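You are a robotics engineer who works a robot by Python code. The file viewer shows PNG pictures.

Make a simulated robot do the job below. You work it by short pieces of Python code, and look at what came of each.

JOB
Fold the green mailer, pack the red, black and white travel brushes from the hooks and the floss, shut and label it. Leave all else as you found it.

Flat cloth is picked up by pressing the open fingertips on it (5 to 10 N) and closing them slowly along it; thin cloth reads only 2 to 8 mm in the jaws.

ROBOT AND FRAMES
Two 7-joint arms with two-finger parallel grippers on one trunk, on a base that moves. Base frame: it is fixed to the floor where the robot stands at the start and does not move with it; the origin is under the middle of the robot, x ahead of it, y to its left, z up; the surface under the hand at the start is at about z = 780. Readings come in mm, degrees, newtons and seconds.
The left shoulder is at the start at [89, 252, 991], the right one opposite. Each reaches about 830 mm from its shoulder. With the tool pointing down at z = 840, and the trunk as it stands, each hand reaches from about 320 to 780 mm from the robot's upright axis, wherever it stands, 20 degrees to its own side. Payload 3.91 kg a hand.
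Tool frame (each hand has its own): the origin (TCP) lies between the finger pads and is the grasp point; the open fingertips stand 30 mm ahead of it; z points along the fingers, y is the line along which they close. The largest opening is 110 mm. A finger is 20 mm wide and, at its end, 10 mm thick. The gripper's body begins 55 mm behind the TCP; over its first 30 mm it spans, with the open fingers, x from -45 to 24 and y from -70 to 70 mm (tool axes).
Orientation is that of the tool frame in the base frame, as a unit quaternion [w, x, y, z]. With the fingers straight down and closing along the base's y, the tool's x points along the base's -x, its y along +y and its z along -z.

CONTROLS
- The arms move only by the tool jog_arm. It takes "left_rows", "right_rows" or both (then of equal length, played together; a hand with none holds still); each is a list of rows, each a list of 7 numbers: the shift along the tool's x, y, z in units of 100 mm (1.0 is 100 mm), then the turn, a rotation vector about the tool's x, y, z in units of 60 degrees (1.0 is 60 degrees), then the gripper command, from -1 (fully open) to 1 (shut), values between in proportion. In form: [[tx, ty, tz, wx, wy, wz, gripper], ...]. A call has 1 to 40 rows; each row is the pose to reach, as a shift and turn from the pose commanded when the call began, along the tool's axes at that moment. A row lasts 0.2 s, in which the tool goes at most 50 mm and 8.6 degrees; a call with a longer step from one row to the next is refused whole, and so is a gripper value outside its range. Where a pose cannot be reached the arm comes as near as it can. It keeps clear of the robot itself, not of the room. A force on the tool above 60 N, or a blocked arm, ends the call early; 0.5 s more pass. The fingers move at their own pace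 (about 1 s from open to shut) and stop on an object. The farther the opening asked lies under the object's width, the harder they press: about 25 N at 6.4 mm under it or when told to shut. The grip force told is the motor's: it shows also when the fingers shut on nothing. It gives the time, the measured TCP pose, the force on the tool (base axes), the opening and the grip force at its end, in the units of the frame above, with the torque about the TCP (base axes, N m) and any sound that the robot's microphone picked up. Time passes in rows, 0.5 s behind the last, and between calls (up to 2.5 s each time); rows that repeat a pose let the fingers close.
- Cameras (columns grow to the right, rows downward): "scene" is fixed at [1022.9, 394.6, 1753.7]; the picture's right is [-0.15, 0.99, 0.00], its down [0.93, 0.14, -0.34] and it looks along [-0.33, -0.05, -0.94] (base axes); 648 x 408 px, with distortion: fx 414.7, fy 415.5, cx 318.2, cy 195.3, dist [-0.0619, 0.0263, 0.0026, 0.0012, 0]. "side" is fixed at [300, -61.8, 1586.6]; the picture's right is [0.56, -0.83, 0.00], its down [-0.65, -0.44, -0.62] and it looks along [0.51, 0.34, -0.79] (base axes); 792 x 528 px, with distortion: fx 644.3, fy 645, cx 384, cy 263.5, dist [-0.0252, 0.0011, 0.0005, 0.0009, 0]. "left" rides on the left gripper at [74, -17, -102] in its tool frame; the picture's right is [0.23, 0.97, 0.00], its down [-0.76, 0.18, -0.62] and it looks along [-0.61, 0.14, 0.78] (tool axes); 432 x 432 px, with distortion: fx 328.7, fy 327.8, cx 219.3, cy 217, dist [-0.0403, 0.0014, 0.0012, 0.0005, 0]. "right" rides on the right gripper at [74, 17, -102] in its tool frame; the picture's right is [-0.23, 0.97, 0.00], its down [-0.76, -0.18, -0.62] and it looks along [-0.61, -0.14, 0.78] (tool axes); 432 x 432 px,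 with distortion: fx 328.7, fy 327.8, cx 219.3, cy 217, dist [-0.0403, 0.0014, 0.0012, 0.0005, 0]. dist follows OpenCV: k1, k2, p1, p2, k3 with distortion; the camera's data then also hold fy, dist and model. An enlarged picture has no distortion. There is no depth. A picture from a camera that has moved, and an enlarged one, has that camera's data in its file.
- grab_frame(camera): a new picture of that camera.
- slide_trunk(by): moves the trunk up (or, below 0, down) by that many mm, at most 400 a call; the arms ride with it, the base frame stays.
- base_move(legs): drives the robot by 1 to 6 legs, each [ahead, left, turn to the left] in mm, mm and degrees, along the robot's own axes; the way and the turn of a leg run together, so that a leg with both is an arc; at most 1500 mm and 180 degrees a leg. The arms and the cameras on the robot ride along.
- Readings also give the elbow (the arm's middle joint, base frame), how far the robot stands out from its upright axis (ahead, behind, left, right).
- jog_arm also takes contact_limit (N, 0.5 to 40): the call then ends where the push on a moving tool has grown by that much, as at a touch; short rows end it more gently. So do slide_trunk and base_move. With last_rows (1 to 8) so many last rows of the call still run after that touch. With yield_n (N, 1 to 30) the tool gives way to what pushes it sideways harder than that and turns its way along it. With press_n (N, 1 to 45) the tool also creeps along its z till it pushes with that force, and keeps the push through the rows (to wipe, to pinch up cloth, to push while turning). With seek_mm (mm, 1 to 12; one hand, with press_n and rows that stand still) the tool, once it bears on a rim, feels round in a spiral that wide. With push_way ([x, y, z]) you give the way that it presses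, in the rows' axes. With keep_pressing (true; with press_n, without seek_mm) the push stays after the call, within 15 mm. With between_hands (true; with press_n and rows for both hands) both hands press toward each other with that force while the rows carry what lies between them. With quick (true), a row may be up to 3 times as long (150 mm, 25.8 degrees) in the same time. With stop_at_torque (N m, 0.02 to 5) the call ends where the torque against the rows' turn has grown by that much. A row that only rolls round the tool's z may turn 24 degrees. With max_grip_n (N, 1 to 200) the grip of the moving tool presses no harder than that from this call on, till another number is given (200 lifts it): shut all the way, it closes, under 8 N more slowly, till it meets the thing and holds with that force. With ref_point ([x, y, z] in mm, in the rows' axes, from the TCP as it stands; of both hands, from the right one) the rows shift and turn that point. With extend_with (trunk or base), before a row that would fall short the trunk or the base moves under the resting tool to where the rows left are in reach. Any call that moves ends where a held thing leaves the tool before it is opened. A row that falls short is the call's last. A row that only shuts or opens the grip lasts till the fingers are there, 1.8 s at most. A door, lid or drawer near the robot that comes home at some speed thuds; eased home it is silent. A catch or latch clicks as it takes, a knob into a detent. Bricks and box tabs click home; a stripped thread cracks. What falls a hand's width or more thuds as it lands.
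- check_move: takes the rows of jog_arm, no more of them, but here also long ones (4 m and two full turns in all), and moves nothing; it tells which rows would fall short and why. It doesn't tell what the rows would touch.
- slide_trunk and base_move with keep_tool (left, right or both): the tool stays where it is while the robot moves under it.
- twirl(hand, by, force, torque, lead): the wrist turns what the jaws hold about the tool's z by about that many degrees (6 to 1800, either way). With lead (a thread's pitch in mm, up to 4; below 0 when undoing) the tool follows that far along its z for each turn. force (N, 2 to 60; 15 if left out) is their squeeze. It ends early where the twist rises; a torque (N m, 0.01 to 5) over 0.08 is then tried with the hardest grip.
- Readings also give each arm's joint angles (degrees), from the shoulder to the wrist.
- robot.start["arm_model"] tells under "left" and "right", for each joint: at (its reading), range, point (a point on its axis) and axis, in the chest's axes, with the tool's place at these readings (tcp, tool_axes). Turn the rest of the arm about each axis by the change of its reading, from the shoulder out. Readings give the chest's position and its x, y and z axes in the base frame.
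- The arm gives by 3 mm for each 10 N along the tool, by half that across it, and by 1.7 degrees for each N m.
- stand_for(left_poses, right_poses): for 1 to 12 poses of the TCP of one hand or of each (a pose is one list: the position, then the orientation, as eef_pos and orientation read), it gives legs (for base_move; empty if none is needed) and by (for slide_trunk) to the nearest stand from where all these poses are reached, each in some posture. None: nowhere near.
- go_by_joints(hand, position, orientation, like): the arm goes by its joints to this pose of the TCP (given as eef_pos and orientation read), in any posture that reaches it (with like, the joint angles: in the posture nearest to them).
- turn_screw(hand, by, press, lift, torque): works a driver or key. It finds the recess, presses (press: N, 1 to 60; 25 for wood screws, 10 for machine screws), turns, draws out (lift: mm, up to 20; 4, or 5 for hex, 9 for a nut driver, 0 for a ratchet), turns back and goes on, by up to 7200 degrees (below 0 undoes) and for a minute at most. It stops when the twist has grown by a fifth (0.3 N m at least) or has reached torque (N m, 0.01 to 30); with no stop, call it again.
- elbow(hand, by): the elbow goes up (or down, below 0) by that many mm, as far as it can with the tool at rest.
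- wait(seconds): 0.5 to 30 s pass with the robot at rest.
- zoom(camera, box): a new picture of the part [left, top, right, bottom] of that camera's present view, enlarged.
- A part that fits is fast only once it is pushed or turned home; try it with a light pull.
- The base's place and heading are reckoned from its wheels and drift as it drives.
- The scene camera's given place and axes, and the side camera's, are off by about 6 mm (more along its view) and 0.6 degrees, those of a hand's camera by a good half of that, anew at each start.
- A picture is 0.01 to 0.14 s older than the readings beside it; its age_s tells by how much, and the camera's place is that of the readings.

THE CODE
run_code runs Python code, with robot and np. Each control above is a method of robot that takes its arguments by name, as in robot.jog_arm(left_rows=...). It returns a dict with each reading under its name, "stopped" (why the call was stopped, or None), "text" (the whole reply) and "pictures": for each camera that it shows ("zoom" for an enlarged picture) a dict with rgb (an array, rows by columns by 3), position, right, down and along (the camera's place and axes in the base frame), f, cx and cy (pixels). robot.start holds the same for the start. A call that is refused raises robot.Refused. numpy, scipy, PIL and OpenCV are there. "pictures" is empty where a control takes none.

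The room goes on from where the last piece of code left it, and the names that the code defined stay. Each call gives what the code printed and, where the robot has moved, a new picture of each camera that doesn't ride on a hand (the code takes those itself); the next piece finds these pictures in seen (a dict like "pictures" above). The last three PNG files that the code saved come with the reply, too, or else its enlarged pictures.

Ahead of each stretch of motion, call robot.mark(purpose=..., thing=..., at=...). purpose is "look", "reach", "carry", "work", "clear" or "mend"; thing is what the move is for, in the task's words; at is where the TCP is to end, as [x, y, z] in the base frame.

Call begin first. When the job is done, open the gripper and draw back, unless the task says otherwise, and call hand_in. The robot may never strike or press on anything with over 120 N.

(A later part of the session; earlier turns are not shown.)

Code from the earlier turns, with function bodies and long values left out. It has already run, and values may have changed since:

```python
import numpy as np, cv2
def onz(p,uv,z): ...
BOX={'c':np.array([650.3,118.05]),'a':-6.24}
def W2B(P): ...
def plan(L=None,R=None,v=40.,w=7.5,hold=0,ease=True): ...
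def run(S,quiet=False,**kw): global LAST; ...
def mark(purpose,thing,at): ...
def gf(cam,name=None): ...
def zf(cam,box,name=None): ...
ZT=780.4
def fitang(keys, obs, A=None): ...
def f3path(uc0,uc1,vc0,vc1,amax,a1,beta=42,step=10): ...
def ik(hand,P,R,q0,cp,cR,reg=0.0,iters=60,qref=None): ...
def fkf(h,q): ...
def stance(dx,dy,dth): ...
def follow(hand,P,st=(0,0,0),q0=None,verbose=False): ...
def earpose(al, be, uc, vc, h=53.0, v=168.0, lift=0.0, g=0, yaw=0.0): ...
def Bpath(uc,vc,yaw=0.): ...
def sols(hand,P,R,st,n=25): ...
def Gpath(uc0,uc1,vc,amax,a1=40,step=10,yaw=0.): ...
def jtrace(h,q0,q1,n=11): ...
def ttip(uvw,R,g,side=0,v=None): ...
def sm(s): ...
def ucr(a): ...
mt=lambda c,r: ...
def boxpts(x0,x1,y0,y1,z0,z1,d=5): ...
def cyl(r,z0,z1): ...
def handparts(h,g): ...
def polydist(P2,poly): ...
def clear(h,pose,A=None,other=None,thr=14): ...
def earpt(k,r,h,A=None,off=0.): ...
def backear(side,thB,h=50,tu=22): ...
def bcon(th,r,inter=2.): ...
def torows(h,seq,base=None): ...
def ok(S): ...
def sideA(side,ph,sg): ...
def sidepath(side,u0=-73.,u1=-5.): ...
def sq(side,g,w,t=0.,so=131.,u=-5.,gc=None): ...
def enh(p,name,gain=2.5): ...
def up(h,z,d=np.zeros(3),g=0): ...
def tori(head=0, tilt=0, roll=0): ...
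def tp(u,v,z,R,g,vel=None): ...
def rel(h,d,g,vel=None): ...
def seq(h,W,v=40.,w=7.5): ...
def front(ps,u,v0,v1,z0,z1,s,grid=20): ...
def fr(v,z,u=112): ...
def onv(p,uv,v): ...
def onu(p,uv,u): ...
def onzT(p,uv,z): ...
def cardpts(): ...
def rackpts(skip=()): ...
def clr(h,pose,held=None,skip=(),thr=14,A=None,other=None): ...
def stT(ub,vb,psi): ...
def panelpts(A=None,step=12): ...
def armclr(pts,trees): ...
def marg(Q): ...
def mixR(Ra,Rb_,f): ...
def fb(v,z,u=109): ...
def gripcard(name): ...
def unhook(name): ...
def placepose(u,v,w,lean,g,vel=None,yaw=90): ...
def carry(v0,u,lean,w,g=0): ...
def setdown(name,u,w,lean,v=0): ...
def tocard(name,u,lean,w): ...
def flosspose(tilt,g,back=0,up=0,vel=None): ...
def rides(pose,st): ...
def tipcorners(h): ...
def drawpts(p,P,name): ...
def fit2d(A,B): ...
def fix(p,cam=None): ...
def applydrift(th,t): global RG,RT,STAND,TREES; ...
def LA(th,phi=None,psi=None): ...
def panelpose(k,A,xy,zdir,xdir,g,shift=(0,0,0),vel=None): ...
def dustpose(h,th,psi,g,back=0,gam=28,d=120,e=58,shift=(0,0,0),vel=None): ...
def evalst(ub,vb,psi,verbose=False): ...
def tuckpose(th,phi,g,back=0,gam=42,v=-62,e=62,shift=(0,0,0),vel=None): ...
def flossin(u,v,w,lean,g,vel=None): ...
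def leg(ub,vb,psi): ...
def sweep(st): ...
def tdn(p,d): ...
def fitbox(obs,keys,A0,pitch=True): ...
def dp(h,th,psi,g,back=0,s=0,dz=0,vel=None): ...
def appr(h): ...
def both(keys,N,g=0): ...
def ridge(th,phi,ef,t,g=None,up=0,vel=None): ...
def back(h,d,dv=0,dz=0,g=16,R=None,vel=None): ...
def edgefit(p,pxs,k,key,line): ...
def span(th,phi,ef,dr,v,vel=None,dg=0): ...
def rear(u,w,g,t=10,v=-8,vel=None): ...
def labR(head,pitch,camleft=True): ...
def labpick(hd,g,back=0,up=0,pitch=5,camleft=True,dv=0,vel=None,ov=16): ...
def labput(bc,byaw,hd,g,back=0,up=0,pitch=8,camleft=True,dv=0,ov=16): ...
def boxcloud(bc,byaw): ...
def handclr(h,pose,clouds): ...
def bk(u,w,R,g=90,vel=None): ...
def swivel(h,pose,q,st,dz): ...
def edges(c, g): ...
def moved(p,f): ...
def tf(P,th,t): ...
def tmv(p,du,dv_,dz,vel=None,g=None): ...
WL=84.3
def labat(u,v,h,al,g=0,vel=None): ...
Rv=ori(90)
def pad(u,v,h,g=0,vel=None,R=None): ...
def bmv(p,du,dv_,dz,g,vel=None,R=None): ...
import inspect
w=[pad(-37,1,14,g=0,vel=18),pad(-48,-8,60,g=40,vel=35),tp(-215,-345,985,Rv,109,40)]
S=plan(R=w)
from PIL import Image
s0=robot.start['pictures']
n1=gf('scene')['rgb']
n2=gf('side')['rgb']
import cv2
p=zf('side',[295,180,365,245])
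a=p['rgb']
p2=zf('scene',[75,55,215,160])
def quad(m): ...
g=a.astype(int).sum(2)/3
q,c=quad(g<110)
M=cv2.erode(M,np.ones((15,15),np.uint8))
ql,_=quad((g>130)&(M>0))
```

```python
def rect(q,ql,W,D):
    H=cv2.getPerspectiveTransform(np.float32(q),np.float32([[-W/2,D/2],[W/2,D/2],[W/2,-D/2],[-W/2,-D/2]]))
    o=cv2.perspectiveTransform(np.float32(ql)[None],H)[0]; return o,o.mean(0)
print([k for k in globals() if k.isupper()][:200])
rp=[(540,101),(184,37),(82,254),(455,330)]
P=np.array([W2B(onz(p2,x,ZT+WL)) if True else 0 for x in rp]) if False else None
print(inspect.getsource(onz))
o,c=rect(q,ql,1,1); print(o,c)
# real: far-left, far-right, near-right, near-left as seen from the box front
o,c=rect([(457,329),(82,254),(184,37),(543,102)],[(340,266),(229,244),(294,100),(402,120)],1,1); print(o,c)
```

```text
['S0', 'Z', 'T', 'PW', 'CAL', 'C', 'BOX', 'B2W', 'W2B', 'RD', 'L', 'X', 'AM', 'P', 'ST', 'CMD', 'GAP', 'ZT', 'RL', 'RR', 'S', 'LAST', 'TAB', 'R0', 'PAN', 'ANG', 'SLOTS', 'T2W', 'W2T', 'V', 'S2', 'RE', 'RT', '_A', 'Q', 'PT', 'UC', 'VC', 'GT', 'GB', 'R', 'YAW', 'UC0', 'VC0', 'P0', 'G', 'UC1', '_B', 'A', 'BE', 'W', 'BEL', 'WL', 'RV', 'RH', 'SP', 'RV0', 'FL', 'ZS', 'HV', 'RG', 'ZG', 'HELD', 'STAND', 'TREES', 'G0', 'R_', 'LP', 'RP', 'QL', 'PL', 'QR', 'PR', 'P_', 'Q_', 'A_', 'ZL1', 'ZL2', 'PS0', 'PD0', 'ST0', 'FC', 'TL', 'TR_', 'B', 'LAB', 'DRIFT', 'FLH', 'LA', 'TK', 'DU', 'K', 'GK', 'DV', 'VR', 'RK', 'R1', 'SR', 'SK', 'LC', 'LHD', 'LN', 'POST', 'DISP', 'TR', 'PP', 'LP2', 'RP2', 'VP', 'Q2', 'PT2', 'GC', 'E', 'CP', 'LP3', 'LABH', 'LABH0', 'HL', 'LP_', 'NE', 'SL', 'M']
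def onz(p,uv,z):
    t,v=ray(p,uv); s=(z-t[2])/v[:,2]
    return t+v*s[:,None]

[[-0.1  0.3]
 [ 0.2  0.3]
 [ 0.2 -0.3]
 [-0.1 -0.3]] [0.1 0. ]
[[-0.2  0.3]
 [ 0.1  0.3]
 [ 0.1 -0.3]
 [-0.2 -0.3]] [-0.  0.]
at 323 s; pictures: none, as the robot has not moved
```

```python
print(BOX if not callable(BOX) else '')
pts=np.array([W2B(x) for x in onz(p2,np.array([(457,329),(82,254),(184,37),(543,102)],float),ZT+WL)]); print(pts)
Wd=(np.linalg.norm(pts[0]-pts[1])+np.linalg.norm(pts[2]-pts[3]))/2; Dd=(np.linalg.norm(pts[0]-pts[3])+np.linalg.norm(pts[1]-pts[2]))/2; print(Wd,Dd)
print('card',*rect(q,ql,Wd,Dd))
print('real',*rect([(457,329),(82,254),(184,37),(543,102)],[(340,266),(229,244),(294,100),(402,120)],Wd,Dd))
print(np.array([W2B(x) for x in onz(p2,np.array([(340,266),(229,244),(294,100),(402,120)],float),ZT+WL-2)]))
```

```text
{'c': array([ 533.8, -142. ]), 'a': np.float64(-3.6416994254432717)}
[[  86.8  126.   864.7]
 [  84.9 -129.5  864.7]
 [ -86.7 -127.2  864.7]
 [ -86.6  128.9  864.7]]
255.82186945393028 172.52696782390473
card [[-15.9  56.3]
 [ 57.3  56. ]
 [ 56.8 -55.4]
 [-15.7 -56.1]] [20.6  0.2]
real [[-39.6  59.2]
 [ 36.7  59.1]
 [ 35.4 -53.7]
 [-40.9 -53.7]] [-2.1  2.7]
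[[ 58.2  36.5 862.7]
 [ 57.6 -39.9 862.7]
 [-55.3 -37.  862.7]
 [-55.1  39.6 862.7]]
at 323 s; pictures: none, as the robot has not moved
```

```python
pA=zf('scene',[75,55,215,160])
w=[pad(-40,-12,55,g=25,vel=40),pad(0,0,14,g=0,vel=30),pad(2,0,1,vel=10),pad(2,0,-4,vel=4),pad(2,-10,-4,vel=3.5)]
S=plan(R=w,ease=False)
print(len(S['right']),ok(S))
for s in S['right']: print(np.round(W2B(s[0])),round(float(s[2])))
mark('mend','label',w[-1][0])
r=run(S)
pB=zf('scene',[75,55,215,160])
Image.fromarray(np.vstack([pA['rgb'],pB['rgb']])).save('cmp.png')
```

```text
12 rows; check: every row is in reach
12 True
[-111.  -49.  981.] 88
[-86. -34. 973.] 68
[-64. -22. 963.] 47
[-42. -13. 951.] 27
[-18.  -5. 932.] 14
[ -1.  -0. 911.] 2
[  2.   0. 900.] 0
[  2.  -0. 894.] 0
[  2.  -0. 891.] 0
[  2.  -1. 891.] 0
[  2.  -5. 891.] 0
[  2. -10. 891.] 0
t 325.5 stopped: None {"right joints allow a turn about the tool's z of": [210.0, -130.0], 'stops so far': '1, the hardest at 72 N'}
  right box [  2.5  -8.3 893.5] err [0.5 1.7 2.8] 0.5 F [0.5 3.3 9.8] gap 0.0 19.4 q [136  18 -89  82  99 -95 -34]
at 326 s; pictures: scene, side, cmp.png
```

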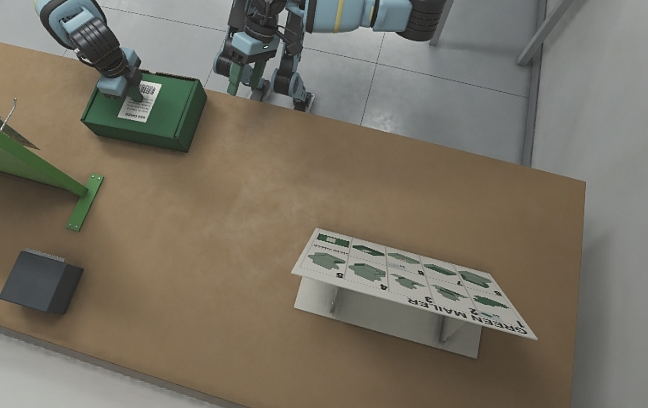

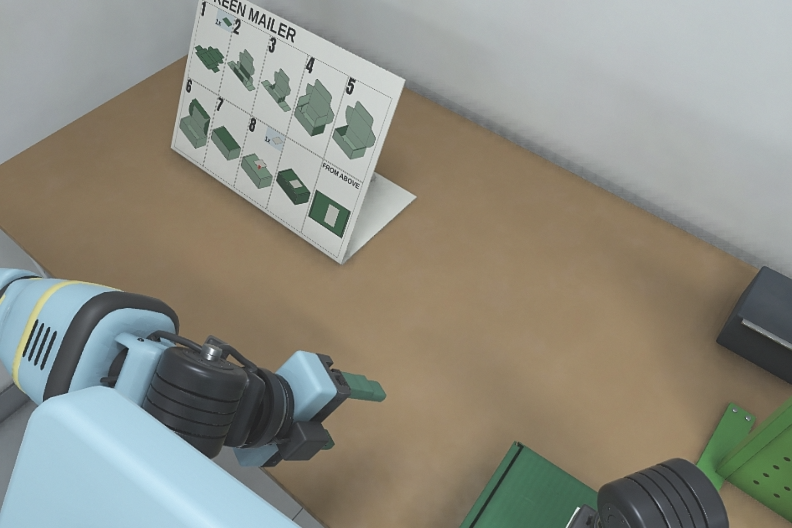

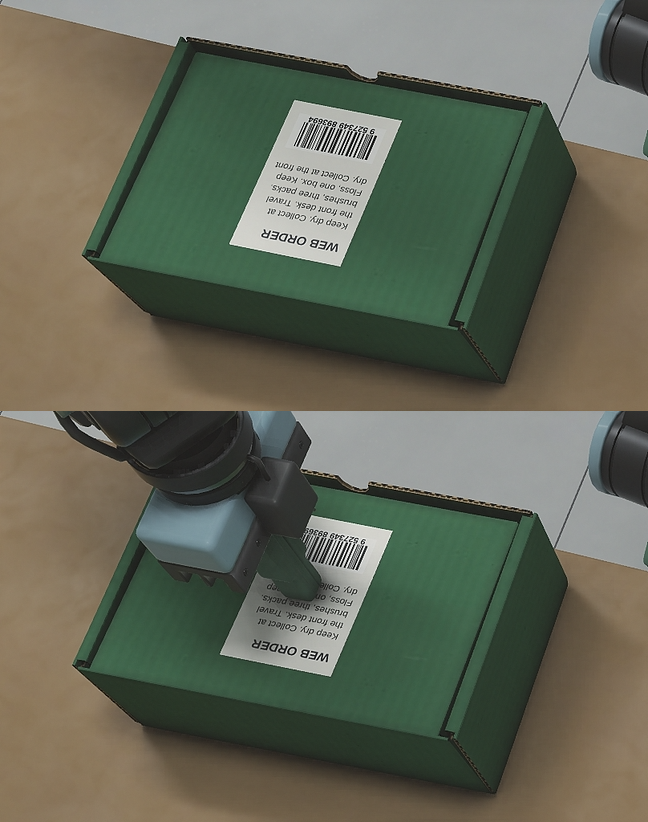

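```python
w=[pad(2,-8.5,14,g=0,vel=18),pad(-30,-18,62,g=40,vel=35),tp(-215,-345,985,Rv,109,40)]
S=plan(R=w)
print(len(S['right']),ok(S))
mark('clear','label',w[-1][0])
r=run(S)
pB=zf('scene',[72,55,212,160]); Image.fromarray(pB['rgb']).save('zc.png')
p=gf('right','r')
```

```text
7 rows; check: every row is in reach
7 True
t 327.5 stopped: None {"right joints allow a turn about the tool's z of": [200.0, -150.0], 'stops so far': '1, the hardest at 72 N'}
  right box [-136.5  -66.5  984. ] err [-0.2 -0.2 -1. ] 0.2 F [ 0.2  0.2 -0.1] gap 108.9 0.0 q [ 145   37  -80  112  113 -104  -19]
at 327 s; pictures: scene, side, zc.png, r.png
```

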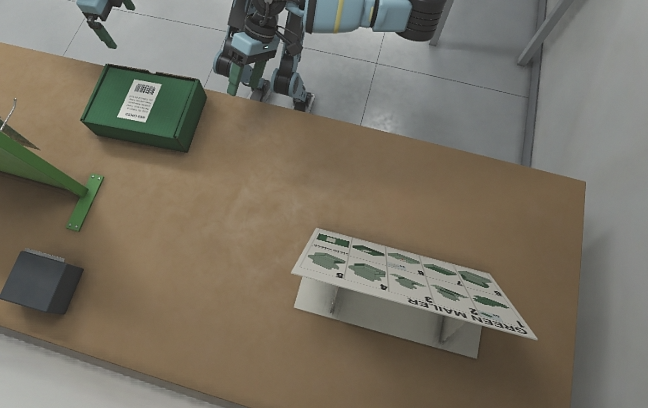

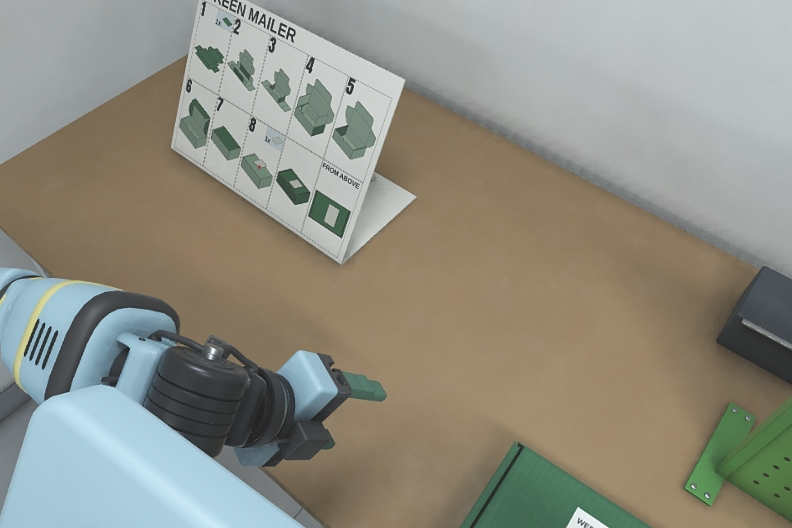

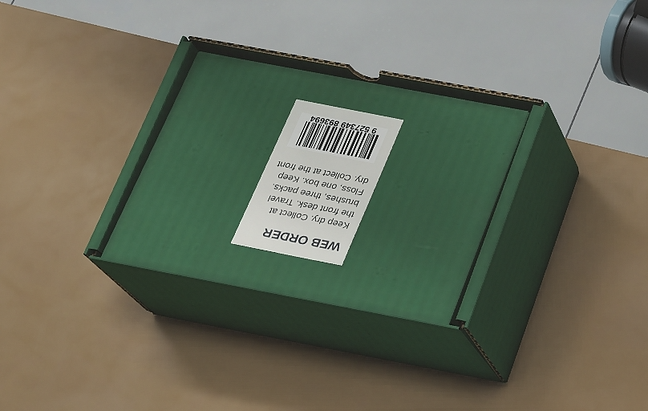

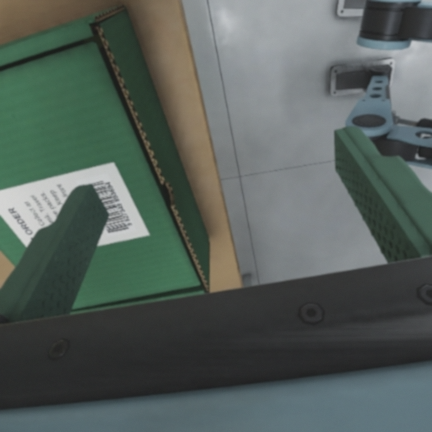

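Request:
hand_in()

```text
Handed in.
```

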